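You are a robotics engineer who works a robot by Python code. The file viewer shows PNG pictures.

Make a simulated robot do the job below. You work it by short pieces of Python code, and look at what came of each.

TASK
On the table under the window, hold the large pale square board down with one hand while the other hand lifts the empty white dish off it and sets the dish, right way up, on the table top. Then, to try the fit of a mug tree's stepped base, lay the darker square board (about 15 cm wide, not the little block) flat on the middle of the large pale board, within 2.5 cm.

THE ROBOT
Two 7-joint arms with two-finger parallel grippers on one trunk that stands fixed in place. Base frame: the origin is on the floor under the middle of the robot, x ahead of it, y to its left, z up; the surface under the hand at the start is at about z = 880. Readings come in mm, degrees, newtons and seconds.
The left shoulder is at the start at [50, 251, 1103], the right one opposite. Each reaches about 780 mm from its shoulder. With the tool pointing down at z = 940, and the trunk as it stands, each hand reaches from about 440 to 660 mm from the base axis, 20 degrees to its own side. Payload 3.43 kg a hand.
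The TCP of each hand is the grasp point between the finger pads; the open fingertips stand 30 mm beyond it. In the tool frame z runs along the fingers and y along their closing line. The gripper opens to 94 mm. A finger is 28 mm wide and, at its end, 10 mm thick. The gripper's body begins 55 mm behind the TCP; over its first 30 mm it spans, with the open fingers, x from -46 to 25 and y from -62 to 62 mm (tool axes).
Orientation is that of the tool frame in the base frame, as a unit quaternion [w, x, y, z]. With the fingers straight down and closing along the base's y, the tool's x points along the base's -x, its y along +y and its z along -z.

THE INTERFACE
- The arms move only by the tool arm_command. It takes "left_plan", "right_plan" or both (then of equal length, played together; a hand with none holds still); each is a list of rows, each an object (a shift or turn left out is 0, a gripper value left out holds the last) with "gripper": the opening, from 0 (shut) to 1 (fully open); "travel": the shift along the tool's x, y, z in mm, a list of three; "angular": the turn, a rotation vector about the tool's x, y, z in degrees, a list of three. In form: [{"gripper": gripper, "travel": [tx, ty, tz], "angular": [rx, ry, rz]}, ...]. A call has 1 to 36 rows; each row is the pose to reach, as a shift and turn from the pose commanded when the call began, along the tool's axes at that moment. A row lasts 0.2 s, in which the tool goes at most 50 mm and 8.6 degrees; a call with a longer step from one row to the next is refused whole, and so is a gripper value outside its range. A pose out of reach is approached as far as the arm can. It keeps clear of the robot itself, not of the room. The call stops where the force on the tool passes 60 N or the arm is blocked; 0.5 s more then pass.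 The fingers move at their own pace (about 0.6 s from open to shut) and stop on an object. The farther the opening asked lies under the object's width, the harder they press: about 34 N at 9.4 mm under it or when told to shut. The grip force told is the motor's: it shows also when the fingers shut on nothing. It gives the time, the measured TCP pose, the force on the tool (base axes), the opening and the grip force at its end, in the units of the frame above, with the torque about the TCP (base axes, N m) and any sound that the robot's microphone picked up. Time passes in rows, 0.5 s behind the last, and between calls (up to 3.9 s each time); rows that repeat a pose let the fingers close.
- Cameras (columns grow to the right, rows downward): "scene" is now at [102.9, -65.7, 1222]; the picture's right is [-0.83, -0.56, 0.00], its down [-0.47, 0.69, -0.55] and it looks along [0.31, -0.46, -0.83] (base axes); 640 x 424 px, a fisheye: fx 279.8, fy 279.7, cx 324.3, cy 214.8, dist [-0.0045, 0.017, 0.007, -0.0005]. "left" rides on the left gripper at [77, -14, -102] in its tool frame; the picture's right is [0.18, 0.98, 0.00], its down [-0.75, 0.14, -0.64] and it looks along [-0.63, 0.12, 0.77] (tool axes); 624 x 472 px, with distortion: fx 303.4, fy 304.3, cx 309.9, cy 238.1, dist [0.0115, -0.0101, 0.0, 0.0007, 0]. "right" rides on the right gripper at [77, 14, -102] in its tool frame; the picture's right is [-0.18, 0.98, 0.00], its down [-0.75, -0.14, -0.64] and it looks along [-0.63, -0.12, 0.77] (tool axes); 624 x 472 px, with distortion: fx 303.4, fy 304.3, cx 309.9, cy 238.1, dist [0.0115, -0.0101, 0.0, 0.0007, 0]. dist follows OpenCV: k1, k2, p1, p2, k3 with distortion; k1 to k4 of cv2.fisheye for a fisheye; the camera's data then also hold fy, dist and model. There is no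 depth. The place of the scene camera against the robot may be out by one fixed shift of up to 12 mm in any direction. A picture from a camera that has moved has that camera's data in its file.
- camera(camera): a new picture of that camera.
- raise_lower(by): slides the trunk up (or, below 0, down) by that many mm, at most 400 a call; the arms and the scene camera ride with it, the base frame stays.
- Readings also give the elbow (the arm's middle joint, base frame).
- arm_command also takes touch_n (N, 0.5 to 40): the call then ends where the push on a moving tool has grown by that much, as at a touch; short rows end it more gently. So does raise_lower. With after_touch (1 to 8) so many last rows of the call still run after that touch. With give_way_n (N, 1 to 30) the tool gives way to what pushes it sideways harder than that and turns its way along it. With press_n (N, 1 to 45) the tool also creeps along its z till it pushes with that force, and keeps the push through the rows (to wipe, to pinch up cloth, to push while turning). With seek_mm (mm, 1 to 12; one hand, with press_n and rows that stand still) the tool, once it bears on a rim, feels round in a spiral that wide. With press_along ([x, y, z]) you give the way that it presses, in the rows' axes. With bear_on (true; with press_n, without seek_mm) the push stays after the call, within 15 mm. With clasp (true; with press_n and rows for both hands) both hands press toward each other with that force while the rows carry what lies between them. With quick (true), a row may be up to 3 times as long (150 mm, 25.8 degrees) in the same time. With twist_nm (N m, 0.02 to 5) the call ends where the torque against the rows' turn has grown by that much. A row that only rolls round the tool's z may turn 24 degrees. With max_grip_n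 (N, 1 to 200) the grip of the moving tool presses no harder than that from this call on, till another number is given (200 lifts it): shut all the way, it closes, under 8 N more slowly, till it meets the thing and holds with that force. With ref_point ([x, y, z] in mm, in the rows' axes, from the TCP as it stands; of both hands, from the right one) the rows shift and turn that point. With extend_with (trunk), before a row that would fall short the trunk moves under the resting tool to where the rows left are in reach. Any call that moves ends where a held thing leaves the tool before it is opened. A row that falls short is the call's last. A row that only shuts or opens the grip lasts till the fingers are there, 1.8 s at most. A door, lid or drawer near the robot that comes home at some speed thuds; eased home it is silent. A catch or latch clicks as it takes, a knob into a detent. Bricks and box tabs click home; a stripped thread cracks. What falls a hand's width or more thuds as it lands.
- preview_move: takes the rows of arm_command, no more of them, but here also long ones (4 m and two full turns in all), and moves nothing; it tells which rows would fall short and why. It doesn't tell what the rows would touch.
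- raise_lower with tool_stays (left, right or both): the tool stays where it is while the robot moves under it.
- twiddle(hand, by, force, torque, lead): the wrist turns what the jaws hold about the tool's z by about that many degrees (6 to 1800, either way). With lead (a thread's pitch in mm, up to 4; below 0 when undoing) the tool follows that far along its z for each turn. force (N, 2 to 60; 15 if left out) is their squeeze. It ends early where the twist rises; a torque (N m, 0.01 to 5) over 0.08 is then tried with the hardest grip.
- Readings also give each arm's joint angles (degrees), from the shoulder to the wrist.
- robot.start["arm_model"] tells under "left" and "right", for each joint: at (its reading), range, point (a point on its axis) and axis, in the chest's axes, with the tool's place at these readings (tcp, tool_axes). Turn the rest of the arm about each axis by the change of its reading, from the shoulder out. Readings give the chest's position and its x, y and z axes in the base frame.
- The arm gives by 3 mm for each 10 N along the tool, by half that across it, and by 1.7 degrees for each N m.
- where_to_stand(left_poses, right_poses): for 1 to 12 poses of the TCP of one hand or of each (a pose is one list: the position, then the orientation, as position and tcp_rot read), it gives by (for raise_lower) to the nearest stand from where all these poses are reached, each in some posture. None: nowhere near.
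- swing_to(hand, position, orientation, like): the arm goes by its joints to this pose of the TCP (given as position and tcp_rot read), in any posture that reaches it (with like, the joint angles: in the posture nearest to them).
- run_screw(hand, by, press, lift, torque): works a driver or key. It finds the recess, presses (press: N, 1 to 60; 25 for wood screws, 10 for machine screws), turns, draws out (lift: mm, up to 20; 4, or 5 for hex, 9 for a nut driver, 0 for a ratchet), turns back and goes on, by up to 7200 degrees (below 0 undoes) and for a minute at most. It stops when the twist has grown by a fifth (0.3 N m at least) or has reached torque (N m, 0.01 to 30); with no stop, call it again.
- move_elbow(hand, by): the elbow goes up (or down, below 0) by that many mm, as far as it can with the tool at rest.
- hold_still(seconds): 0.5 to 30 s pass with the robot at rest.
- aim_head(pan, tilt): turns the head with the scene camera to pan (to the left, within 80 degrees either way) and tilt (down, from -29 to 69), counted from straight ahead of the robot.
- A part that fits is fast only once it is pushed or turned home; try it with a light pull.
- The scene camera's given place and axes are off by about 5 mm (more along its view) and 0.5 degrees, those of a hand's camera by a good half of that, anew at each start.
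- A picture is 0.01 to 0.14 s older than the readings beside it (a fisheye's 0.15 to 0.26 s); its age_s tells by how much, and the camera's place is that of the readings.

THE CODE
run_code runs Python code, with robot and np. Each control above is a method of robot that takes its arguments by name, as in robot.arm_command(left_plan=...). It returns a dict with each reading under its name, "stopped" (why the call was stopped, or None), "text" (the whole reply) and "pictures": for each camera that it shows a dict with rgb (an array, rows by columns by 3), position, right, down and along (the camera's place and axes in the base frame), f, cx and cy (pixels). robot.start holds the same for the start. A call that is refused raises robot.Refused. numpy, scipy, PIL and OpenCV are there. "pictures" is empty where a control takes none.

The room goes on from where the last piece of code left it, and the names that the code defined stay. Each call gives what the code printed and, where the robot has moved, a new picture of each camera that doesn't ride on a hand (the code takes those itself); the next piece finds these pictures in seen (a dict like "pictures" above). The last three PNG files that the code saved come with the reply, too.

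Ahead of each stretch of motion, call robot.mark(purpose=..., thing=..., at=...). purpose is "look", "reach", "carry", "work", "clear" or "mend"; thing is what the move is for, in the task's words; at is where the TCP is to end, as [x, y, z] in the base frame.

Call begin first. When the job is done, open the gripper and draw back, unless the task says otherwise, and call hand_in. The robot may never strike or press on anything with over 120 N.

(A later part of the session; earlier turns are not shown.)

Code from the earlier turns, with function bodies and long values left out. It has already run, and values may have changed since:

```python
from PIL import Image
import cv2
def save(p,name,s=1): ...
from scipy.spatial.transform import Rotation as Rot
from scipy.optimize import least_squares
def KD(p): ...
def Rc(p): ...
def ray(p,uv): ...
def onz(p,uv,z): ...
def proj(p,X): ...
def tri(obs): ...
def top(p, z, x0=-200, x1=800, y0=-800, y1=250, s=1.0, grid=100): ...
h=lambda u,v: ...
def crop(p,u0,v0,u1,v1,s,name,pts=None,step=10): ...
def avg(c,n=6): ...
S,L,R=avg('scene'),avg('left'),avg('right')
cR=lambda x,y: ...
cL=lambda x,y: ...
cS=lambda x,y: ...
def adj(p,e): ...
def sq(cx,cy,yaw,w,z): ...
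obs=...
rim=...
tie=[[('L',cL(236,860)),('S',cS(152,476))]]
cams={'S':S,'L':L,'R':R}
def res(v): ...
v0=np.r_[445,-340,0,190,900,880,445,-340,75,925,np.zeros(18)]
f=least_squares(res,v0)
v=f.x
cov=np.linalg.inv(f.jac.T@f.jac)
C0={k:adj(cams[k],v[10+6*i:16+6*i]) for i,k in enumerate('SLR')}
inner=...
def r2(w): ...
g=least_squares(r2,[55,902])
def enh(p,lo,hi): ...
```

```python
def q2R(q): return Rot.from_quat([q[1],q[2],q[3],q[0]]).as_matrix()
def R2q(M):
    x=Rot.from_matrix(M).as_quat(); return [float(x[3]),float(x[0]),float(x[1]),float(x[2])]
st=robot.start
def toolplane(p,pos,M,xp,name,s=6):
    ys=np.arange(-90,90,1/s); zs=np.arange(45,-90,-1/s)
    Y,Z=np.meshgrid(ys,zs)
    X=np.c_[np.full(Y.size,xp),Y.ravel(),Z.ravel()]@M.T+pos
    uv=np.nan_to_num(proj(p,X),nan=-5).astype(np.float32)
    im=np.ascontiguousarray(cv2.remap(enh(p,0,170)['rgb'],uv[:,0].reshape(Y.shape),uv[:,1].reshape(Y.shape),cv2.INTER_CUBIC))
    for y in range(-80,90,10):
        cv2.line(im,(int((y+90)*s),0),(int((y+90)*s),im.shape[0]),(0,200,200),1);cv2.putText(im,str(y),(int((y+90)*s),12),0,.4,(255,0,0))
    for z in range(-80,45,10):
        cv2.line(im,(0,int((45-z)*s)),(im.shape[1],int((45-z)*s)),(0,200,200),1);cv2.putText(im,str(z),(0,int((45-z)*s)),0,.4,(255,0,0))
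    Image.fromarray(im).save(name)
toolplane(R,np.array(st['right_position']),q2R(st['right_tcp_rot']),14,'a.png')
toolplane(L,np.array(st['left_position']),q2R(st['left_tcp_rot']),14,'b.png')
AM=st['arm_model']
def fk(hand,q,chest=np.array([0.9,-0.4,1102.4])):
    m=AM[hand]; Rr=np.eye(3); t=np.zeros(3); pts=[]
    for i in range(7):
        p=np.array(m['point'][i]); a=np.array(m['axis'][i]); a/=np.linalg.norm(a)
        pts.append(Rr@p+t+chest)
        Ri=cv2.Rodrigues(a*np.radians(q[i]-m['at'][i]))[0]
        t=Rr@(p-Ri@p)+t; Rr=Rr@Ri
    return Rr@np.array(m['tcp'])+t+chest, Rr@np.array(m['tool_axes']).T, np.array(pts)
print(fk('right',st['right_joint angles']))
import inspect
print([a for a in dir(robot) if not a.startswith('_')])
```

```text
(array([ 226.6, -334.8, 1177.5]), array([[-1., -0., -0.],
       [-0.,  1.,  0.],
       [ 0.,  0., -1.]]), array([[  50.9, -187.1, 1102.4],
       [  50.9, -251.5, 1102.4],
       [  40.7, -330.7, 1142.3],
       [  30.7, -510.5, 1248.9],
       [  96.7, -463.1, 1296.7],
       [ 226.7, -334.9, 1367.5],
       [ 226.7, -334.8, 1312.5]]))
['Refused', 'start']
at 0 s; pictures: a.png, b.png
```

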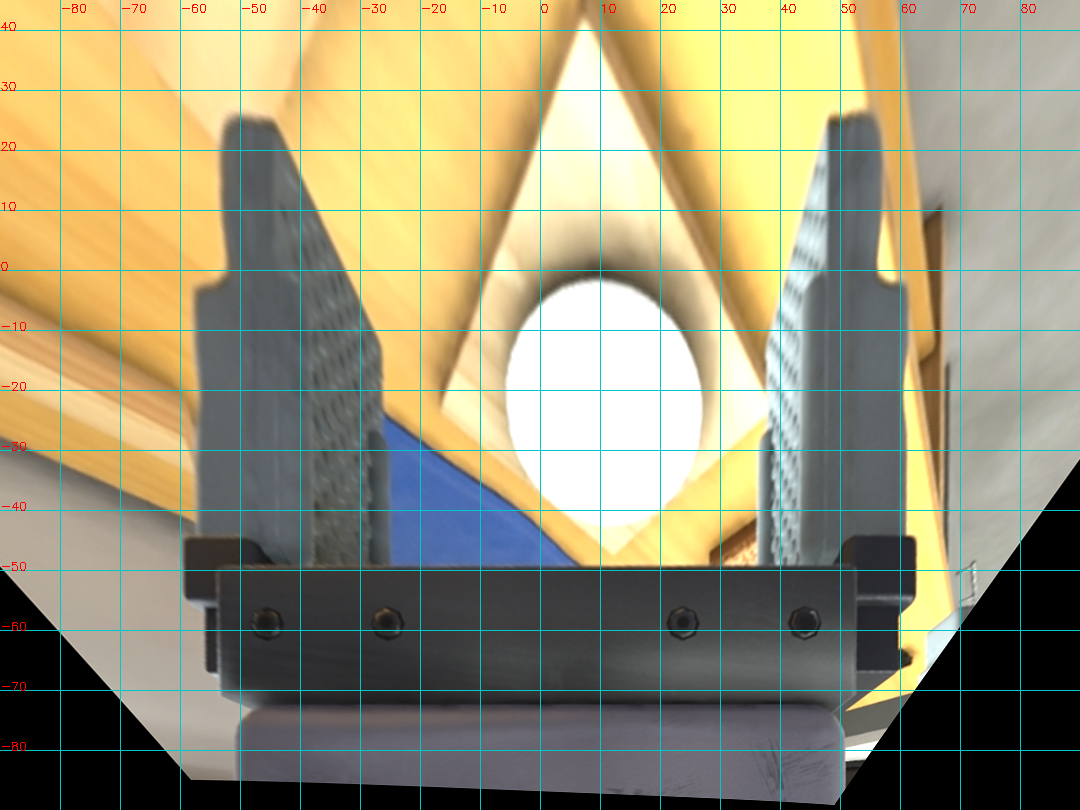

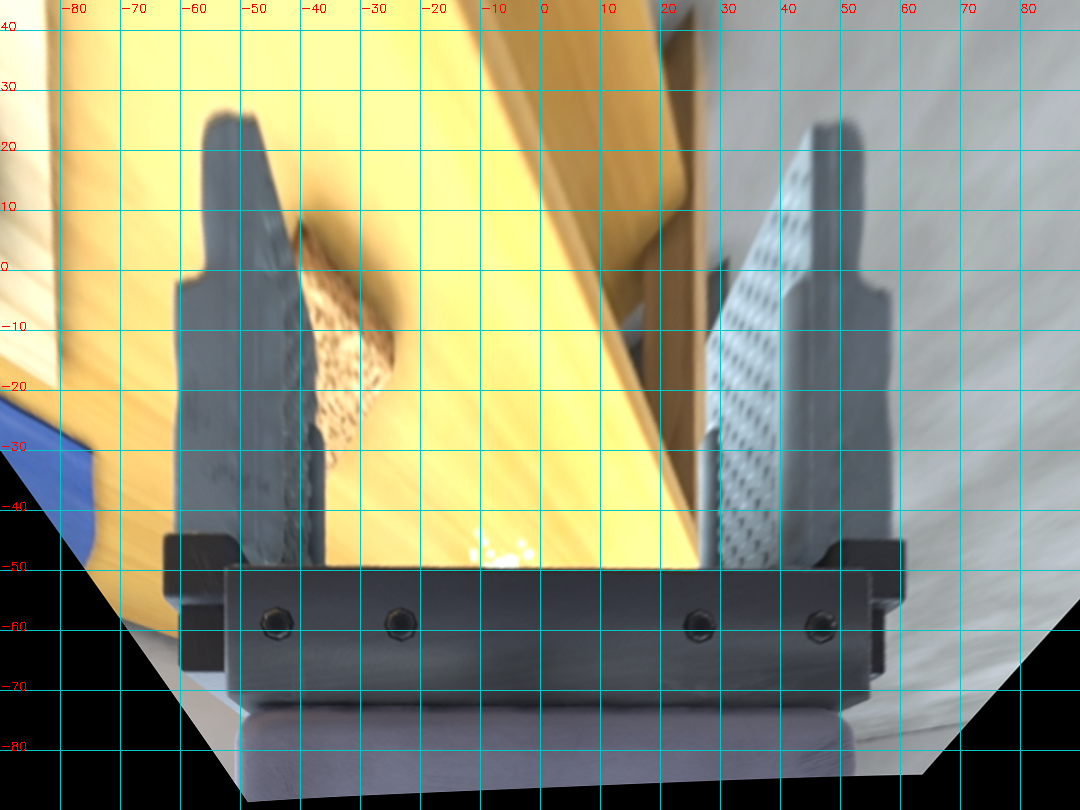

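```python
def Rp(psi,pitch):
    # tool z toward azimuth psi, pitched down; tool x level, to the left; closing line in the vertical plane
    a,b=np.radians([psi,pitch]); z=np.array([np.cos(a)*np.cos(b),np.sin(a)*np.cos(b),-np.sin(b)]); x=np.array([-np.sin(a),np.cos(a),0])
    return np.c_[x,np.cross(z,x),z]
def Rl(psi,pitch):
    # closing line level, camera underneath / behind
    a,b=np.radians([psi,pitch]); z=np.array([np.cos(a)*np.cos(b),np.sin(a)*np.cos(b),-np.sin(b)]); y=np.array([-np.sin(a),np.cos(a),0])
    return np.c_[np.cross(y,z),y,z]
def ik(hand,pos,M,q0,dz=0,wq=0.02):
    rg=np.array(AM[hand]['range']); ch=np.array([0.9,-0.4,1102.4+dz])
    def f(q):
        p,Rr,_=fk(hand,q,ch); return np.r_[p-pos,200*cv2.Rodrigues(Rr@M.T)[0].ravel(),wq*(q-q0)]
    s=least_squares(f,np.clip(q0,rg[:,0]+1.1,rg[:,1]-1.1),bounds=(rg[:,0]+1,rg[:,1]-1),max_nfev=60)
    return s.x,np.linalg.norm(s.fun[:6]),fk(hand,s.x,ch)[2]
def dirv(psi): return np.array([np.cos(np.radians(psi)),np.sin(np.radians(psi)),0])
cur={h_:(np.array(st[h_+'_position']),q2R(st[h_+'_tcp_rot'])) for h_ in ['left','right']}
def row(hand,p,M,g=None):
    p0,M0=cur[hand]; r={'travel':[float(a) for a in M0.T@(np.array(p)-p0)],'angular':[float(a) for a in np.degrees(Rot.from_matrix(M0.T@M).as_rotvec())]}
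    if g is not None: r['gripper']=float(np.clip(g/94,0,1))
    return r
DC=np.array([450.3,-341.4,917.6])
qr=np.array(st['right_joint angles']); ql=np.array(st['left_joint angles'])
for psi in [0,15,30,45,60]:
    M=Rp(psi,38); p=DC-78*dirv(psi)-17*M[:,2]
    q,e,pts=ik('right',p,M,qr); print(psi,q,round(e,1),pts[3],pts[5])
    print(robot.preview_move(right_plan=[row('right',p-50*M[:,2],M),row('right',p,M)])['text'])
for psi,pit in [(-50,65),(-70,65),(-70,60)]:
    M=Rl(psi,pit); p=np.array([450,-230,903])-30*M[:,2]
    q,e,pts=ik('left',p,M,ql); print('L',psi,q,round(e,1),pts[3],pts[5])
    print(robot.preview_move(left_plan=[row('left',p+[0,0,40],M),row('left',p,M)])['text'])
```

```text
0 [  33.2  102.6  -54.6  143.  -152.    39.9  -13.4] 28.8 [  33.8 -545.5 1149.7] [ 234.1 -366.3 1044.2]
right hand would fall short: row 1, 2 (row 1: joint 4 at its end (1 is at the shoulder); short by 107.0 mm and 45.0 degrees; the last pose is in reach with the trunk moved by 100.0 mm; with extend_with the robot looks for a place from which the rows are in reach)
15 [ -20.7   36.3   35.6  141.1 -121.9   75.5  -92.3] 0.0 [ -16.3 -437.2  878.9] [ 217.4 -403.9 1045.1]
right hand would fall short: row 1 (row 1: joint 4 at its end (1 is at the shoulder); short by 44.0 mm and 16.0 degrees; another posture of the arm reaches the last pose; with extend_with the robot looks for a place from which the rows are in reach)
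30 [ -23.2   45.    39.8  128.7 -100.3   71.3 -112. ] 0.0 [ -14.1 -471.1  911.3] [ 241.5 -462.  1045.1]
every row is in reach
45 [ -21.7   55.7   36.4  114.3  -81.8   71.5 -132. ] 0.0 [   7.5 -504.   949.7] [ 279.9 -511.9 1045.1]
every row is in reach
60 [ -13.3   68.5   22.4   98.5  -64.6   74.1 -152.3] 0.0 [  45.5 -531.1  998.8] [ 329.8 -550.2 1045.1]
every row is in reach
L -50 [  92.1  -22.   -92.9   57.9  -99.6   66.5 -147.3] 0.0 [ 319.3  120.9 1111.4] [ 390.2 -158.8 1102.4]
left hand would fall short: row 1, 2 (row 1: the arm would meet the robot's body; short by 49.0 mm and 11.0 degrees; no clear posture reaches the last pose from here; it does with the tool turned by [-9.0, 10.0, -6.0] degrees about the base axes; with extend_with the robot looks for a place from which the rows are in reach)
L -70 [  92.5  -19.1  -93.8   57.7  -90.1   62.1 -171. ] 6.2 [ 325.4  134.5 1113. ] [ 411.2 -140.9 1101.4]
left hand would fall short: row 1, 2 (row 1: the arm would meet the robot's body; short by 18.0 mm and 5.0 degrees; no clear posture reaches the last pose from here; it does with the tool turned by [-7.0, -13.0, 4.0] degrees about the base axes; with extend_with the robot looks for a place from which the rows are in reach)
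L -70 [  88.7  -15.8  -90.1   62.   -95.8   59.9 -171. ] 0.0 [ 331.8  150.6 1095.9] [ 412.3 -126.6 1093.5]
every row is in reach
at 0 s; pictures: scene
```

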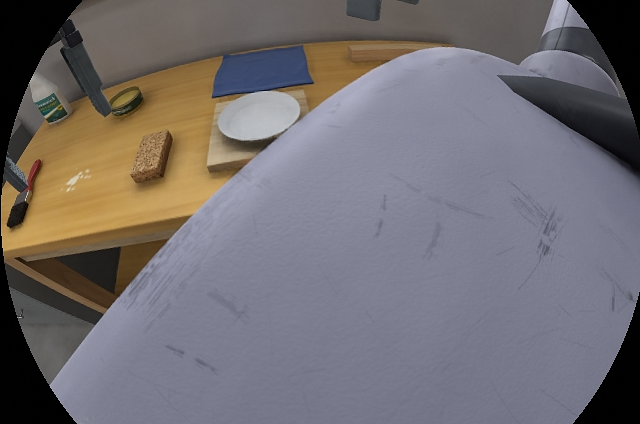

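```python
U=dirv(-45); W=dirv(45); UE=381.5
PC=np.array([450.2,-341.5,897.]); BC=np.array([259.5,-504.3,890.])
rng=np.random.default_rng(0)
def family(hand,p,M,dz,n=25):
    rg=np.array(AM[hand]['range']); out=[]
    for i in range(n):
        q0=rng.uniform(rg[:,0],rg[:,1]); q,e,pts=ik(hand,p,M,q0,dz)
        if e<1: out.append((q,pts))
    return sorted(out,key=lambda a:a[1][3][2])
for dz in [0,100]:
  for name,p,M in [('edge-61',np.array([160,-325,890.]),Rp(-61,0)),('edge-45',UE*U-37*U-173*W+[0,0,890],Rp(-45,0)),('edge-16',UE*U-37*U-200*W+[0,0,890],Rp(-16,0)),('edge+10',UE*U-30*U-230*W+[0,0,890],Rp(10,0)),
                 ('place',PC-130*U+[0,0,9],Rp(-45,0))]:
    F=family('right',p,M,dz)
    print(dz,name,p,len(F), robot.where_to_stand(right_poses=[list(map(float,p))+R2q(M)])['text'] if dz==0 else '')
    for q,pts in F[::max(1,len(F)//4)]: print('   ',q,pts[3],pts[5])
```

```text
0 edge-61 [ 160. -325.  890.] 5 by: None
    [-38.6  30.9 -47.5 141.2  77.2 114.   -4.6] [-102.6 -391.8  888.6] [  67.9 -158.8  890. ]
    [-38.6  30.9 -47.5 141.2  77.2 114.   -4.6] [-102.6 -391.8  888.6] [  67.9 -158.8  890. ]
    [ -63.    -2.7  -24.2  141.2 -115.5  -74.  -171. ] [-205.4 -229.1  951.5] [  67.8 -158.9  890. ]
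    [ -63.    -2.8  -24.2  141.2 -115.5  -74.  -171. ] [-205.4 -229.   951.5] [  67.8 -158.8  890. ]
    [ -63.1   -2.8  -24.2  141.2 -115.5  -74.  -171. ] [-205.4 -228.9  951.6] [  67.8 -158.9  890. ]
0 edge-45 [ 121.3 -365.9  890. ] 7 by: 0.0
    [-58.6  54.7 -44.6 143.   79.8 114.   19.4] [ -98.2 -486.3  994.8] [ -13.3 -231.5  888.8]
    [-58.7  54.7 -44.6 143.   79.8 114.   19.4] [ -98.2 -486.4  994.9] [ -13.3 -231.6  888.8]
    [121.4 125.3 135.4 143.   79.8 114.   19.4] [ -98.2 -486.4  994.9] [ -13.3 -231.6  888.9]
    [121.4 125.3 135.4 143.   79.8 114.   19.5] [ -98.2 -486.4  994.9] [ -13.3 -231.6  888.9]
    [-65.   50.3 -37.3 143.   78.5 108.1  20.7] [-123.2 -472.6 1003.6] [ -13.3 -231.6  888.8]
    [ 112.2  132.3  146.   143.  -102.3 -104.8 -158.6] [-136.  -464.1 1008.4] [ -13.4 -231.6  888.9]
    [112.2 132.3 146.  143.   77.7 104.8  21.4] [-136.  -464.1 1008.4] [ -13.3 -231.6  888.9]
0 edge-16 [ 102.2 -385.   890. ] 1 by: 0.0
    [ 97.2 100.9 144.5 134.7  72.8 113.8  41.6] [ -14.1 -541.6 1077.9] [ -80.5 -332.6  890. ]
0 edge+10 [  85.9 -411.2  890. ] 17 by: 0.0
    [ -14.1  -18.8  110.1  120.7  -62.1  113.  -161.8] [ -26.  -173.1  825.1] [-101.2 -444.2  890. ]
    [-65.  -15.5  62.5 120.7 144.7 -74.3 -14.3] [-209.4 -189.   970.8] [-101.2 -444.2  890. ]
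    [ -10.1   95.8 -113.9  120.7 -117.6 -114.  -123.7] [  45.2 -549.4 1115.7] [-101.1 -444.2  890.1]
    [  -2.6   96.2 -120.8  120.7 -117.9 -113.2 -123.2] [  41.5 -549.2 1118.1] [-101.2 -444.2  890. ]
    [  26.2  100.2 -146.   120.7   60.1  108.2   59.8] [  17.7 -546.4 1132.5] [-101.2 -444.2  890. ]
0 place [ 358.3 -249.6  906. ] 11 by: -100.0
    [-11.5   7.7 -36.8 127.5 -87.7 -82.8 156.1] [   7.5 -279.8  808.7] [ 223.9 -115.3  906. ]
    [ -2.   18.2 -46.4 127.5 -81.1 -97.1 157.5] [  54.7 -330.7  814.9] [ 223.9 -115.3  906. ]
    [-21.3  -8.  -26.9 127.5 -96.8 -63.8 156.9] [ -38.9 -200.9  822.5] [ 223.9 -115.3  906. ]
    [ 12.8  28.2 -61.3 127.5 108.  114.  -18.3] [ 120.1 -376.6  840.6] [ 223.9 -115.2  906. ]
    [  12.8   28.2  -61.3  127.5  -72.  -114.   161.7] [ 120.2 -376.7  840.7] [ 223.9 -115.3  906. ]
    [-27.6 -22.  -20.5 127.5  73.9  48.4 -19.4] [ -59.  -133.6  851.5] [ 223.9 -115.3  906. ]
100 edge-61 [ 160. -325.  890.] 10 
    [-35.5  28.8 -45.6 120.3  87.9 114.   14.8] [ -92.8 -382.6  976.3] [  67.9 -158.8  890. ]
    [ -35.5   28.9  -45.6  120.3  -92.1 -114.  -165.3] [ -92.8 -382.7  976.3] [  67.8 -158.8  890. ]
    [ -39.3   25.2  -40.9  120.3  -94.8 -108.9 -164.9] [-111.3 -366.6  980.1] [  67.8 -158.9  890. ]
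    [ -56.    -6.   -15.7  120.3 -114.9  -73.8 -155.8] [-183.1 -215.2 1021.1] [  67.9 -158.8  890. ]
    [-57.1 -10.4 -13.1 120.3  61.8  69.6  26.5] [-183.6 -193.3 1027.6] [  67.9 -158.8  890. ]
100 edge-45 [ 121.3 -365.9  890. ] 11 
    [-43.3  49.1 -52.4 121.9  90.1 114.   31.2] [ -82.1 -466.1 1043.6] [ -13.1 -231.6  890. ]
    [-43.3  49.1 -52.4 121.9  90.1 114.   31.3] [ -82.1 -466.1 1043.6] [ -13.1 -231.6  890. ]
    [ 136.7  130.9  127.5  121.9  -89.8 -114.  -148.8] [ -82.  -466.2 1043.6] [ -13.1 -231.6  890. ]
    [ -53.1   42.6  -39.9  121.9  -94.8 -104.3 -148.3] [-121.9 -443.5 1053.3] [ -13.1 -231.6  890. ]
    [-61.   33.3 -28.4 121.9  79.5  93.   33.2] [-162.5 -407.2 1063.8] [ -13.1 -231.6  890. ]
    [-65.   25.8 -21.5 121.9  74.9  84.6  35.1] [-186.9 -374.5 1070.9] [ -13.1 -231.6  890. ]
100 edge-16 [ 102.2 -385.   890. ] 12 
    [ -31.9   69.3  -79.4  115.   -96.5 -114.  -132.9] [ -11.  -523.  1095.7] [ -80.5 -332.7  890. ]
    [-31.9  69.3 -79.4 115.   83.5 114.   47.1] [ -11.  -523.  1095.7] [ -80.4 -332.7  890. ]
    [-65.   60.6 -38.2 115.   74.3  97.6  50.5] [ -84.6 -504.7 1121.8] [ -80.5 -332.7  890. ]
    [ -65.    60.6  -38.2  115.  -105.7  -97.6 -129.6] [ -84.5 -504.7 1121.9] [ -80.5 -332.7  890. ]
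100 edge+10 [  85.9 -411.2  890. ] 16 
    [ -14.6  -20.   103.   102.6  107.1 -114.    -3.8] [ -25.4 -168.   926.4] [-101.2 -444.2  890. ]
    [-46.4 -17.2  66.6 102.6 129.3 -86.3 -18.7] [-153.5 -181.2  996.9] [-101.2 -444.2  890. ]
    [  -1.    78.  -118.8  102.7 -107.1 -114.  -121. ] [  40.1 -538.9 1123.4] [-101.1 -444.2  890.1]
    [131.7 101.8 115.6 102.6  66.5 104.8  62.6] [  -1.7 -539.2 1143.9] [-101.2 -444.2  890. ]
100 place [ 358.3 -249.6  906. ] 4 
    [-10.4  14.3 -41.3 109.9  93.7  88.3  -2.6] [  12.9 -312.2  912.9] [ 223.9 -115.2  906. ]
    [-26.7 -16.9 -14.8 109.9  66.   52.6   4. ] [ -59.2 -160.   940.7] [ 223.9 -115.3  906. ]
    [ 12.1  29.1 -69.  109.9 113.  114.    3.6] [ 114.5 -380.1  940.9] [ 223.9 -115.3  906. ]
    [-28.  -22.  -11.4 109.9  60.4  47.8   7.2] [ -60.5 -136.4  950.8] [ 223.9 -115.2  906. ]
at 0 s; pictures: scene
```

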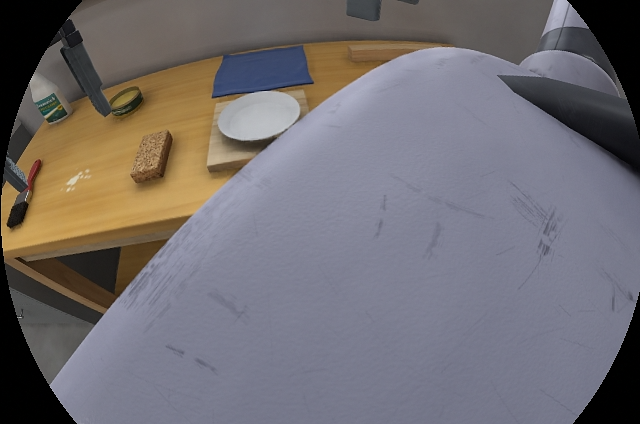

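```python
def uw(u,w,z): return u*U+w*W+np.array([0,0,z])
FL=np.diag([-1,-1,1.])
Mh=Rl(-75,55); ph=np.array([450,-230,905])-30*Mh[:,2]
print(robot.preview_move(left_plan=[row('left',ph+[0,0,40],Mh),row('left',ph-[0,0,10],Mh)])['text'])
for flip in [0,1]:
  for psi,p in [(-45,uw(345,-97,890)),(-45,uw(345,-60,890)),(-61,uw(345,-97,890)),(-75,uw(345,-97,890)),(-75,uw(345,-70,890)),(-90,uw(345,-90,890)),(-90,uw(347,-40,890)),(-45,uw(430,77,906)),(-75,uw(430,77,906)),(-90,uw(430,130,906))]:
    M=Rp(psi,0)@(FL if flip else np.eye(3))
    F=family('left',p,M,0,10)
    t=robot.preview_move(left_plan=[row('left',ph+[0,0,40],Mh),row('left',p-45*M[:,2],M),row('left',p,M)])['text']
    print(flip,psi,p,len(F),t[:230])
    for q,pts in F[::max(1,len(F)//2)]: print('      ',q,pts[3],pts[5])
```

```text
(row 1: joint 7 at its end (1 is at the shoulder); short by 9.0 mm and 3.0 degrees; no clear posture reaches the last pose from here; with extend_with the robot looks for a place from which 
       [  0.8 -17.2 -76.4  90.2  -6.8 -17.2 -86.7] [ 59.7 144.1 824. ] [ 126.3 -129.   890. ]
       [ 28.7 -15.6 -96.7  90.2 -40.7 -30.4 -21.1] [184.  151.6 854.6] [ 126.2 -129.   890. ]
0 -75 [ 194.5 -293.4  890. ] 7 left hand would fall short: row 1, 2, 3 (row 1: joint 7 at its end (1 is at the shoulder); short by 9.0 mm and 3.0 degrees; no clear posture reaches the last pose from here; it does with the tool turned by [0.0, 0.0, -15.0] degree
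       [  2.4 -14.2 -74.   93.9   1.7 -18.2 -93.2] [ 68.5 159.2 819.1] [ 145.3 -109.9  890. ]
       [ -16.9  -22.   -60.5   93.9 -145.8   25.3   32.1] [-18.2 123.1 841.8] [ 145.3 -109.9  889.9]
       [  51.1  -16.  -110.1   93.9  -41.6  -43.     5.4] [265.2 150.9 920.6] [ 145.3 -109.9  890. ]
0 -90 [ 180.3 -307.6  890. ] 8 left hand would fall short: row 1, 2, 3 (row 1: joint 7 at its end (1 is at the shoulder); short by 9.0 mm and 3.0 degrees; no clear posture reaches the last pose from here; with extend_with the robot looks for a place from which 
       [  -6.3  -22.   -60.4   89.4 -128.7   35.9   26.4] [ 31.3 123.1 833.5] [ 180.3 -117.6  890. ]
       [ 42.  -12.9 -98.6  89.4 -34.3 -15.  -12.7] [239.9 164.9 888.3] [ 180.3 -117.6  890. ]
0 -90 [ 217.1 -273.7  890. ] 6 left hand would fall short: row 1, 2, 3 (row 1: joint 7 at its end (1 is at the shoulder); short by 9.0 mm and 3.0 degrees; another posture of the arm reaches the last pose; with extend_with the robot looks for a place from which 
       [   3.7  -14.4  -60.5   93.7 -122.4   34.4   33.3] [ 79.2 160.1 819.7] [217.1 -83.7 889.9]
       [ 38.8  -5.2 -90.7  93.7  -4.2  -8.9 -47. ] [235.3 204.  872.7] [217.1 -83.7 890. ]
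0 -45 [ 358.5 -249.6  906. ] 4 left hand would fall short: row 1, 2, 3 (row 1: joint 7 at its end (1 is at the shoulder); short by 9.0 mm and 3.0 degrees; another posture of the arm reaches the last pose; with extend_with the robot looks for a place from which 
       [  3.6 -22.  -58.5  87.7 -44.6 -22.3 -56. ] [ 78.5 123.5 834.1] [ 224.2 -115.1  906. ]
       [  3.7 -22.  -58.5  87.7 -44.8 -22.3 -55.8] [ 78.5 123.5 834.1] [ 224.2 -115.3  906. ]
0 -75 [ 358.5 -249.6  906. ] 3 left hand would fall short: row 1, 2, 3 (row 1: joint 7 at its end (1 is at the shoulder); short by 9.0 mm and 3.0 degrees; another posture of the arm reaches the last pose; with extend_with the robot looks for a place from which 
       [  28.7   -7.3  -64.4   86.6   46.8  -16.1 -112.5] [199.2 194.8 849.8] [309.4 -66.1 906. ]
       [ 45.4  -2.3 -82.2  86.6 163.   10.  151.4] [263.9 218.9 896.1] [309.3 -66.1 905.9]
       [  72.    -5.3 -110.4   86.6  -54.8  -29.5   40.9] [ 328.9  204.5 1004.9] [309.3 -66.1 906. ]
0 -90 [ 396.  -212.1  906. ] 5 left hand would fall short: row 1, 2, 3 (row 1: joint 7 at its end (1 is at the shoulder); short by 9.0 mm and 3.0 degrees; another posture of the arm reaches the last pose; with extend_with the robot looks for a place from which 
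       [ 35.8  -4.  -56.2  77.5 -78.7  34.4  19.5] [232.9 213.2 869.1] [396.  -22.1 906. ]
       [ 54.4   3.1 -82.1  77.5 152.7 -17.5 171. ] [295.  247.2 931.1] [396.  -22.1 906. ]
       [  79.6   -1.  -116.2   77.5 -111.9  -28.4  104.7] [ 341.6  227.7 1040.1] [396.  -22.1 906. ]
1 -45 [ 175.4 -312.5  890. ] 0 left hand would fall short: row 1, 2, 3 (row 1: joint 7 at its end (1 is at the shoulder); short by 9.0 mm and 3.0 degrees; no clear posture reaches the last pose from here; with extend_with the robot looks for a place from which 
1 -45 [ 201.5 -286.4  890. ] 4 left hand would fall short: row 1, 2, 3 (row 1: joint 7 at its end (1 is at the shoulder); short by 9.0 mm and 3.0 degrees; no clear posture reaches the last pose from here; with extend_with the robot looks for a place from which 
       [  4.7 -20.  -90.3  86.  109.5  48.6 -21.3] [ 73.4 130.4 830.4] [  67.2 -152.   890. ]
       [-14.6 -22.  -76.9  86.  -85.5 -30.3 152.5] [-12.4 121.2 841.3] [  67.2 -152.   890. ]
1 -61 [ 175.4 -312.5  890. ] 3 left hand would fall short: row 1, 2, 3 (row 1: joint 7 at its end (1 is at the shoulder); short by 9.0 mm and 3.0 degrees; no clear posture reaches the last pose from here; with extend_with the robot looks for a place from which 
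       [ -8.1 -20.4 -78.4  87.3 -56.7 -21.  132.4] [ 16.7 128.6 832.4] [  83.2 -146.4  890. ]
       [-15.  -22.  -73.7  87.3 -51.4 -15.5 119.4] [-13.  121.5 841.3] [  83.3 -146.3  890. ]
       [-15.  -22.  -73.6  87.3 -51.2 -15.4 119.1] [-13.3 121.5 841.4] [  83.4 -146.2  890.1]
1 -75 [ 175.4 -312.5  890. ] 8 left hand would fall short: row 1, 2, 3 (row 1: joint 7 at its end (1 is at the shoulder); short by 9.0 mm and 3.0 degrees; no clear posture reaches the last pose from here; with extend_with the robot looks for a place from which 
       [  9.7 -15.7 -82.8  90.2 -24.2 -19.7 120.7] [100.7 151.3 825.7] [ 126.2 -129.   890. ]
       [  -9.8  -20.4  -69.    90.3 -163.    18.2 -122.6] [ 11.7 129.7 832.6] [ 126.2 -129.   890. ]
1 -75 [ 194.5 -293.4  890. ] 9 left hand would fall short: row 1, 2, 3 (row 1: joint 7 at its end (1 is at the shoulder); short by 9.0 mm and 3.0 degrees; no clear posture reaches the last pose from here; with extend_with the robot looks for a place from which 
       [  4.  -13.8 -75.1  93.9  -1.6 -18.2  91.9] [ 75.8 161.1 819. ] [ 145.3 -109.9  890. ]
       [ 21.7 -11.2 -88.3  93.9 148.3  23.9 -38.6] [158.  173.2 835. ] [ 145.3 -109.9  890. ]
       [  54.3  -17.1 -112.3   93.9  -41.1  -45.2 -171. ] [273.  145.3 933.5] [ 145.3 -109.9  890.1]
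1 -90 [ 180.3 -307.6  890. ] 6 left hand would fall short: row 1, 2, 3 (row 1: joint 7 at its end (1 is at the shoulder); short by 9.0 mm and 3.0 degrees; no clear posture reaches the last pose from here; with extend_with the robot looks for a place from which 
       [ -6.3 -22.  -60.4  89.4  51.3 -35.9  26.4] [ 31.3 123.1 833.5] [ 180.3 -117.6  890. ]
       [ 23.4 -12.6 -83.6  89.4  27.9 -13.6  84.7] [166.6 166.5 840.7] [ 180.4 -117.6  890. ]
1 -90 [ 217.1 -273.7  890. ] 8 left hand would fall short: row 1, 2, 3 (row 1: joint 7 at its end (1 is at the shoulder); short by 9.0 mm and 3.0 degrees; the last pose is in reach with the trunk moved by 50.0 mm; with extend_with the robot looks for a place fr
       [   8.   -12.2  -64.    93.7 -122.1   30.3 -141.9] [ 99.4 170.3 819.3] [217.1 -83.6 890. ]
       [  -8.   -22.   -51.    93.8 -125.8   46.  -158.8] [ 25.6 124.8 833.2] [217.1 -83.6 890. ]
1 -45 [ 358.5 -249.6  906. ] 6 left hand would fall short: row 1, 2, 3 (row 1: joint 7 at its end (1 is at the shoulder); short by 9.0 mm and 3.0 degrees; the last pose is in reach with the trunk moved by -150.0 mm; with extend_with the robot looks for a place 
       [  3.6 -22.  -58.4  87.8 -44.5 -22.3 123.8] [ 78.4 123.5 834.1] [ 224.3 -115.1  906.1]
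       [ 41.2 -11.4 -89.8  87.7 -42.8 -51.2 171. ] [240.5 172.3 885.9] [ 224.2 -115.2  906.1]
1 -75 [ 358.5 -249.6  906. ] 7 left hand would fall short: row 1 (row 1: joint 7 at its end (1 is at the shoulder); short by 9.0 mm and 3.0 degrees; another posture of the arm reaches the last pose; with extend_with the robot looks for a place from which the ro
       [ 15.7 -15.6 -50.3  86.6  54.9 -28.5  41.4] [139.6 156.1 833.9] [309.4 -66.1 906. ]
       [ 21.7 -11.3 -56.8  86.6  53.4 -22.5  51.5] [167.7 176.2 838.3] [309.4 -66.1 905.9]
       [ 56.4  -2.  -93.9  86.6 132.5  16.4  14.6] [297.4 220.7 937.2] [309.4 -66.1 905.9]
1 -90 [ 396.  -212.1  906. ] 8 left hand would fall short: row 1 (row 1: joint 7 at its end (1 is at the shoulder); short by 9.0 mm and 3.0 degrees; another posture of the arm reaches the last pose; with extend_with the robot looks for a place from which the ro
       [ 22.7 -16.7 -35.1  77.5  78.3 -53.1  19.4] [174.5 154.1 848.8] [396.  -22.1 906. ]
       [  46.8    1.4  -71.7   77.5  -54.    22.8 -171. ] [272.4 238.8 903.1] [395.9 -22.1 906.1]
at 0 s; pictures: scene
```

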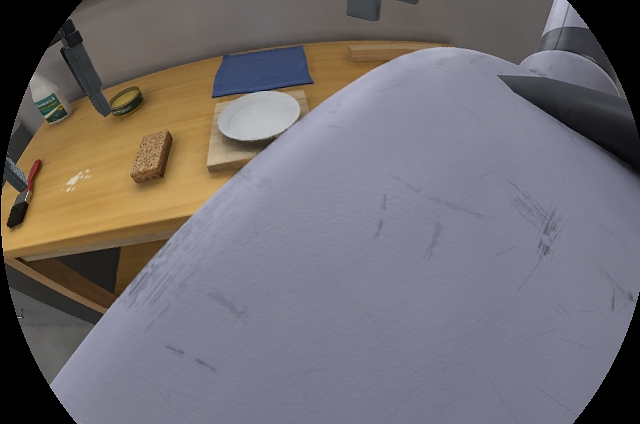

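```python
import re,time
def ok(t): return 'OK' if t.startswith('every') else re.sub(r'\(1 is at the shoulder\)|hand would fall short|with extend_with.*','',t)[:150]
def Ltcp(c,M,o=40):
    # TCP such that the lower finger's inner tip edge is at c
    s=np.sign(M[2,1]); return np.array(c)-30*M[:,2]+s*M[:,1]*o/2
t0=time.time()
for psi,pit in [(-90,55),(-75,55),(-75,60),(-65,55),(-75,50)]:
    M=Rp(psi,pit)@FL; p=np.array([450,-230,903])-30*M[:,2]
    print('hold',psi,pit,ok(robot.preview_move(left_plan=[row('left',p+[0,10,40],M),row('left',p-[0,0,8],M)])['text']))
Mh=Rp(-75,55)@FL; ph=np.array([450,-230,903])-30*Mh[:,2]
for pit in [20,30]:
  for psi in [-45,-55,-65,-75]:
    M=Rp(psi,pit)@FL; p=Ltcp(PC-66.5*U+[0,0,11],M)
    print('place',psi,pit,p-190*M[:,2],ok(robot.preview_move(left_plan=[row('left',ph+[0,20,40],Mh),row('left',p,M)])['text']))
  for psi in [-85,-95,-105]:
    for c in [(225,-290),(235,-315),(250,-330)]:
      M=Rp(psi,pit)@FL; p=Ltcp([*c,892],M)
      print('pick',c,psi,pit,p-190*M[:,2],ok(robot.preview_move(left_plan=[row('left',ph+[0,20,40],Mh),row('left',p,M)])['text']))
print(time.time()-t0)
```

```text
hold -90 55 OK
hold -75 55 OK
hold -75 60 OK
hold -65 55 OK
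hold -75 50 OK
place -45 20 [ 261.8 -153.1 1002. ] left : row 2 (row 2: the arm would meet the robot's body; short by 11.0 mm and 5.0 degrees; no clear posture reaches the last pose from here; it does 
place -55 20 [ 288.5 -130.7 1002. ] left : row 2 (row 2: joint 5 at its end ; short by 7.0 mm and 3.0 degrees; another posture of the arm reaches the last pose; 
place -65 20 [ 318.7 -113.3 1002. ] OK
place -75 20 [ 351.4 -101.4 1002. ] OK
pick (225, -290) -85 20 [207.6 -90.9 986. ] left : row 2 (row 2: the arm would meet the robot's body; short by 38.0 mm and 6.0 degrees; the last pose is in reach with the trunk moved by 100.0 mm
pick (235, -315) -85 20 [ 217.6 -115.9  986. ] OK
pick (250, -330) -85 20 [ 232.6 -130.9  986. ] OK
pick (225, -290) -95 20 [242.4 -90.9 986. ] left : row 2 (row 2: the arm would meet the robot's body; short by 18.0 mm and 3.0 degrees; the last pose is in reach with the trunk moved by 100.0 mm
pick (235, -315) -95 20 [ 252.4 -115.9  986. ] OK
pick (250, -330) -95 20 [ 267.4 -130.9  986. ] OK
pick (225, -290) -105 20 [276.7 -96.9 986. ] OK
pick (235, -315) -105 20 [ 286.7 -121.9  986. ] OK
pick (250, -330) -105 20 [ 301.7 -136.9  986. ] OK
place -45 30 [ 275.5 -166.8 1035.3] left : row 2 (row 2: the arm would meet the robot's body; short by 19.0 mm and 7.0 degrees; no clear posture reaches the last pose from here; it does 
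place -55 30 [ 299.6 -146.6 1035.3] OK
place -65 30 [ 326.9 -130.9 1035.3] OK
place -75 30 [ 356.5 -120.1 1035.3] OK
pick (225, -290) -85 30 [ 209.3 -110.2 1019.3] left : row 2 (row 2: the arm would meet the robot's body; short by 27.0 mm and 3.0 degrees; another posture of the arm reaches the last pose; 
pick (235, -315) -85 30 [ 219.3 -135.2 1019.3] left : row 2 (row 2: the arm would meet the robot's body; short by 11.0 mm and 1.0 degrees; no clear posture reaches the last pose from here; it does 
pick (250, -330) -85 30 [ 234.3 -150.2 1019.3] left : row 2 (row 2: the arm would meet the robot's body; short by 28.0 mm and 3.0 degrees; no clear posture reaches the last pose from here; it does 
pick (225, -290) -95 30 [ 240.7 -110.2 1019.3] left : row 2 (row 2: the arm would meet the robot's body; short by 21.0 mm and 3.0 degrees; the last pose is in reach with the trunk moved by -250.0 m
pick (235, -315) -95 30 [ 250.7 -135.2 1019.3] OK
pick (250, -330) -95 30 [ 265.7 -150.2 1019.3] left : row 2 (row 2: the arm would meet the robot's body; short by 16.0 mm and 2.0 degrees; no clear posture reaches the last pose from here; it does 
pick (225, -290) -105 30 [ 271.7 -115.6 1019.3] OK
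pick (235, -315) -105 30 [ 281.7 -140.6 1019.3] OK
pick (250, -330) -105 30 [ 296.7 -155.6 1019.3] left : row 2 (row 2: the arm would meet the robot's body; short by 24.0 mm and 4.0 degrees; no clear posture reaches the last pose from here; it does 
7.5934131145477295
at 0 s; pictures: scene
```

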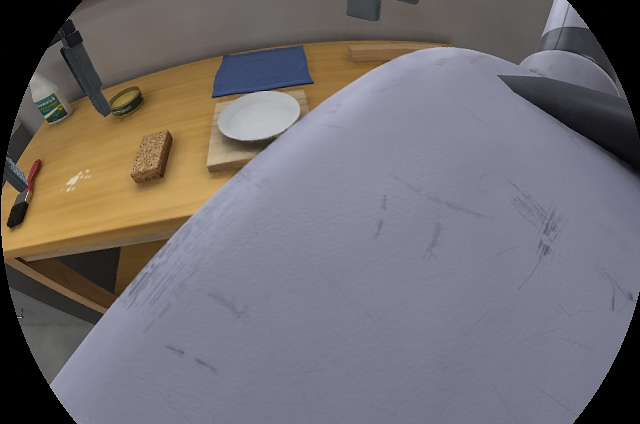

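```python
def pv(hand,poses,dz=0):
    return ok(robot.preview_move(**{hand+'_plan':[row(hand,np.array(p)-[0,0,dz],M) for p,M in poses]})['text'])
def dishpose(c,psi,pit=38,depth=13):
    M=Rp(psi,pit); return (np.array(c)-78*dirv(psi)-(30-depth)*M[:,2],M)
DT=np.array([275,-715,901.6])
for dz in [0,50,90]:
    print('dz',dz)
    for pit in [15,22]:
      for c in [(225,-310),(228,-325),(228,-340),(210,-325)]:
        M1=Rp(-103,pit)@FL; p1=Ltcp([*c,892],M1); M2=Rp(-62,pit)@FL; p2=Ltcp(PC-66.5*U-8*W+[0,0,11],M2)
        print('  L',pit,c,pv('left',[(ph+[0,10,40],Mh),(ph-[0,0,8],Mh),(ph+[-10,20,40],Mh),(p1+[5,20,15],M1),(p1,M1),(p1+[0,0,30],M1),(p2+[0,0,14],M2),(p2,M2),(p2-20*U,M2)],dz))
    for a,b in [(45,20),(30,15),(20,5)]:
        g,M=dishpose(DC,a); g2,M2=dishpose(DT,b)
        seq=[(g-40*M[:,2],M),(g,M),(g+[0,0,40],M),(g2+[0,0,55],M2),(g2,M2),(g2-30*M2[:,2],M2),
             (BC+90*dirv(-61)+[0,0,70],Rp(29,90)),(BC+90*dirv(-61)+[0,0,23],Rp(29,90)),(np.array([240,-472,913]),Rp(3,90)),(np.array([240,-472,943]),Rp(3,90)),(PC+80*U+[0,0,46],Rp(45,90)),(PC+80*U+[0,0,32],Rp(45,90))]
        print('  R',a,b,pv('right',seq,dz))
```

```text
dz 0
  L 15 (225, -310) left : row 7, 8, 9 (row 7: joint 5 at its end ; short by 26.0 mm and 7.0 degrees; another posture of the arm reaches the last pose; 
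  L 15 (228, -325) left : row 7, 8, 9 (row 7: joint 5 at its end ; short by 25.0 mm and 7.0 degrees; another posture of the arm reaches the last pose; 
  L 15 (228, -340) left : row 7, 8, 9 (row 7: joint 5 at its end ; short by 25.0 mm and 7.0 degrees; another posture of the arm reaches the last pose; 
  L 15 (210, -325) left : row 4, 5, 6, 7, 8, 9 (row 4: the arm would meet the robot's body; short by 4.0 mm and 1.0 degrees; another posture of the arm reaches the last 
  L 22 (225, -310) OK
  L 22 (228, -325) OK
  L 22 (228, -340) left : row 5, 6 (row 5: the arm would meet the robot's body; short by 8.0 mm and 0.0 degrees; another posture of the arm reaches the last pose; 
  L 22 (210, -325) left : row 4, 5, 6 (row 4: the arm would meet the robot's body; short by 7.0 mm and 1.0 degrees; another posture of the arm reaches the last pose; 
  R 45 20 right : row 6 (row 6: joint 7 at its end ; short by 21.0 mm and 1.0 degrees; another posture of the arm reaches the last pose; 
  R 30 15 OK
  R 20 5 OK
dz 50
  L 15 (225, -310) left : row 7, 8, 9 (row 7: the arm would meet the robot's body; short by 33.0 mm and 9.0 degrees; another posture of the arm reaches the last pose; 
  L 15 (228, -325) left : row 7, 8, 9 (row 7: the arm would meet the robot's body; short by 34.0 mm and 9.0 degrees; another posture of the arm reaches the last pose; 
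  L 15 (228, -340) left : row 5, 7, 8, 9 (row 5: the arm would meet the robot's body; short by 5.0 mm and 0.0 degrees; another posture of the arm reaches the last pose; 
  L 15 (210, -325) left : row 4, 5, 6, 7, 8, 9 (row 4: the arm would meet the robot's body; short by 4.0 mm and 1.0 degrees; another posture of the arm reaches the last 
  L 22 (225, -310) left : row 7, 8, 9 (row 7: joint 5 at its end ; short by 16.0 mm and 4.0 degrees; another posture of the arm reaches the last pose; 
  L 22 (228, -325) left : row 7, 8, 9 (row 7: joint 5 at its end ; short by 12.0 mm and 3.0 degrees; another posture of the arm reaches the last pose; 
  L 22 (228, -340) left : row 5, 6, 7, 8, 9 (row 5: the arm would meet the robot's body; short by 13.0 mm and 0.0 degrees; another posture of the arm reaches the last po
  L 22 (210, -325) left : row 4, 5, 6, 7, 8, 9 (row 4: the arm would meet the robot's body; short by 7.0 mm and 1.0 degrees; another posture of the arm reaches the last 
  R 45 20 right : row 5, 6 (row 5: joint 7 at its end ; short by 46.0 mm and 1.0 degrees; another posture of the arm reaches the last pose; 
  R 30 15 OK
  R 20 5 OK
dz 90
  L 15 (225, -310) left : row 7, 8, 9 (row 7: the arm would meet the robot's body; short by 42.0 mm and 11.0 degrees; another posture of the arm reaches the last pose; 
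  L 15 (228, -325) left : row 7, 8, 9 (row 7: the arm would meet the robot's body; short by 60.0 mm and 17.0 degrees; another posture of the arm reaches the last pose; 
  L 15 (228, -340) left : row 5, 6 (row 5: the arm would meet the robot's body; short by 16.0 mm and 0.0 degrees; another posture of the arm reaches the last pose; 
  L 15 (210, -325) left : row 7, 8, 9 (row 7: the arm would meet the robot's body; short by 48.0 mm and 12.0 degrees; another posture of the arm reaches the last pose; 
  L 22 (225, -310) left : row 7, 8, 9 (row 7: the arm would meet the robot's body; short by 25.0 mm and 7.0 degrees; another posture of the arm reaches the last pose; 
  L 22 (228, -325) left : row 7, 8, 9 (row 7: joint 5 at its end ; short by 25.0 mm and 7.0 degrees; another posture of the arm reaches the last pose; 
  L 22 (228, -340) left : row 5, 6, 7, 8, 9 (row 5: the arm would meet the robot's body; short by 19.0 mm and 0.0 degrees; another posture of the arm reaches the last po
  L 22 (210, -325) left : row 4, 5, 6, 7, 8, 9 (row 4: the arm would meet the robot's body; short by 9.0 mm and 2.0 degrees; another posture of the arm reaches the last 
  R 45 20 right : row 4, 5, 6, 7 (row 4: joint 7 at its end ; short by 27.0 mm and 1.0 degrees; another posture of the arm reaches the last pose; 
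  R 30 15 right : row 5, 6 (row 5: joint 7 at its end ; short by 35.0 mm and 1.0 degrees; another posture of the arm reaches the last pose; 
  R 20 5 OK
at 0 s; pictures: scene
```

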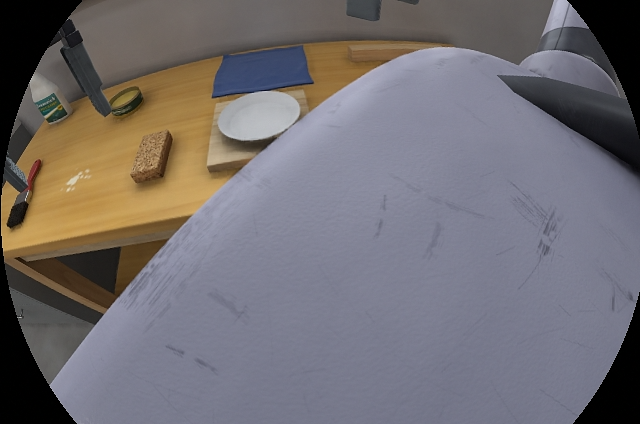

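```python
from scipy.spatial.transform import Slerp
from scipy.ndimage import gaussian_filter1d
grip={'left':94.,'right':94.}
def dense(hand,wps,blend=12):
    P=[cur[hand][0]]+[np.array(w[0],float) for w in wps]; Ms=[cur[hand][1]]+[w[1] for w in wps]
    d=[max(np.linalg.norm(P[i+1]-P[i]),np.degrees(Rot.from_matrix(Ms[i].T@Ms[i+1]).magnitude())*5.5,1e-3) for i in range(len(wps))]
    s=np.r_[0,np.cumsum(d)]; t=np.linspace(0,s[-1],600)
    X=np.array([np.interp(t,s,np.array(P)[:,k]) for k in range(3)]).T
    V=(Rot.from_matrix(Ms[0]).inv()*Slerp(s,Rot.from_matrix(Ms))(np.clip(t,0,s[-1]))).as_rotvec()
    A=np.c_[X,V]
    if blend and len(wps)>1:
        B=np.pad(A,((599,599),(0,0)),mode='reflect',reflect_type='odd'); A=gaussian_filter1d(B,min(blend/s[-1]*600,140),axis=0)[599:-599]
    return A,s[-1]
def timing(n,ramp=0.3):
    t=np.linspace(0,1,1001); vv=np.clip(np.minimum(t,1-t)/ramp,0,1); vv=np.sin(vv*np.pi/2); c=np.cumsum(vv); c/=c[-1]
    return np.interp(np.arange(1,n+1)/n,t,c)
def path(hand,wps,n,blend=12):
    A,_=dense(hand,wps,blend); f_=timing(n)*599
    A=np.array([np.interp(f_,np.arange(600),A[:,k]) for k in range(6)]).T
    return [(a[:3],cur[hand][1]@Rot.from_rotvec(a[3:]).as_matrix()) for a in A]
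last={}
def report(r):
    print('t',r['clock'],'stopped:',r['stopped'])
    for h_ in ['left','right']:
        if h_+'_position' in r:
            e=np.degrees(Rot.from_matrix(q2R(r[h_+'_tcp_rot'])@cur[h_][1].T).as_rotvec())
            print(h_,r[h_+'_position'],'err',np.array(r[h_+'_position'])-cur[h_][0],e,'F',r[h_+'_contact_force'],'T',r[h_+'_ft_torque'],'w',r[h_+'_gripper_width'],r[h_+'_grip_force'],'\n    q',r[h_+'_joint angles'],'elbow',r[h_+'_elbow'])
    print([l for l in r['text'].split('\n') if not re.match(r'(left_|right_|clock|chest axes|head|trunk)',l)])
def go(n,left=None,right=None,gl=None,gr=None,blend=12,dry=False,check=True,**kw):
    plans={};ends={}
    for h_,w,g in [('left',left,gl),('right',right,gr)]:
        if w is None: continue
        ps=path(h_,w,n,blend); gs=g if isinstance(g,(list,np.ndarray)) else [g]*n
        plans[h_+'_plan']=[row(h_,p,M,gg) for (p,M),gg in zip(ps,gs)]; ends[h_]=ps[-1]
    if check or dry:
        t=robot.preview_move(**plans)['text']
        if dry or not t.startswith('every'): print('PREVIEW',t); return None
    r=robot.arm_command(**plans,**kw)
    for h_ in ends:
        cur[h_]=ends[h_] if not r['stopped'] else (np.array(r[h_+'_position']),q2R(r[h_+'_tcp_rot']))
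    last['r']=r; report(r); return r
Mh=Rp(-90,55)@FL
hold_c=np.array([450.2,-228,897.])
ph=hold_c-30*Mh[:,2]-10*Mh[:,1]
g,Mg=dishpose(DC,30)
pre=g-40*Mg[:,2]
print(ph,Mh,pre)
robot.mark(purpose='reach',thing='large pale square board and white dish',at=[float(a) for a in ph])
r=go(16,left=[(ph+[0,0,70],Mh),(ph+[0,0,14],Mh)],right=[(pre+[0,0,5],Mg)],gl=0,gr=16,blend=25)
R1,L1=avg('right'),avg('left')
save(R1,'a.png',2);save(L1,'b.png',2)
```

```text
[ 450.2 -219.   927.3] [[-1.  -0.   0. ]
 [-0.   0.8 -0.6]
 [ 0.  -0.6 -0.8]] [ 343.9 -402.9  952.7]
t 3.8 stopped: stopped in row 13 (right hand): the arm was blocked (forearm on something outside); the commanded pose is now the measured one
left [445.1, -203.5, 1003.8] err [0. 0. 0.] [0. 0. 0.] F [0.0, 0.4, 0.1] T [0.03, 0.0, 0.02] w 0.0 22.9 
    q [93.9, -14.0, -82.1, 56.4, -79.4, 67.7, -110.9] elbow [332.0, 159.8, 1126.7]
right [316.2, -386.6, 1015.3] err [0. 0. 0.] [0. 0. 0.] F [0.2, -0.3, 0.1] T [0.02, -0.02, -0.01] w 15.8 0.1 
    q [-12.3, 55.5, 51.6, 131.6, -84.8, 99.6, -111.6] elbow [30.4, -505.4, 950.3]
["left joints allow a turn about the tool's z of: [60.0, -290.0]", "right joints allow a turn about the tool's z of: [280.0, -60.0]", 'the right forearm leant on something, up to 22 N', 'chest position: [0.4, -0.1, 1104.3]', 'stops so far: 1', 'stopped in row 13 (right hand): the arm was blocked (forearm on something outside); the commanded pose is now the measured one']
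at 4 s; pictures: scene, a.png, b.png
```

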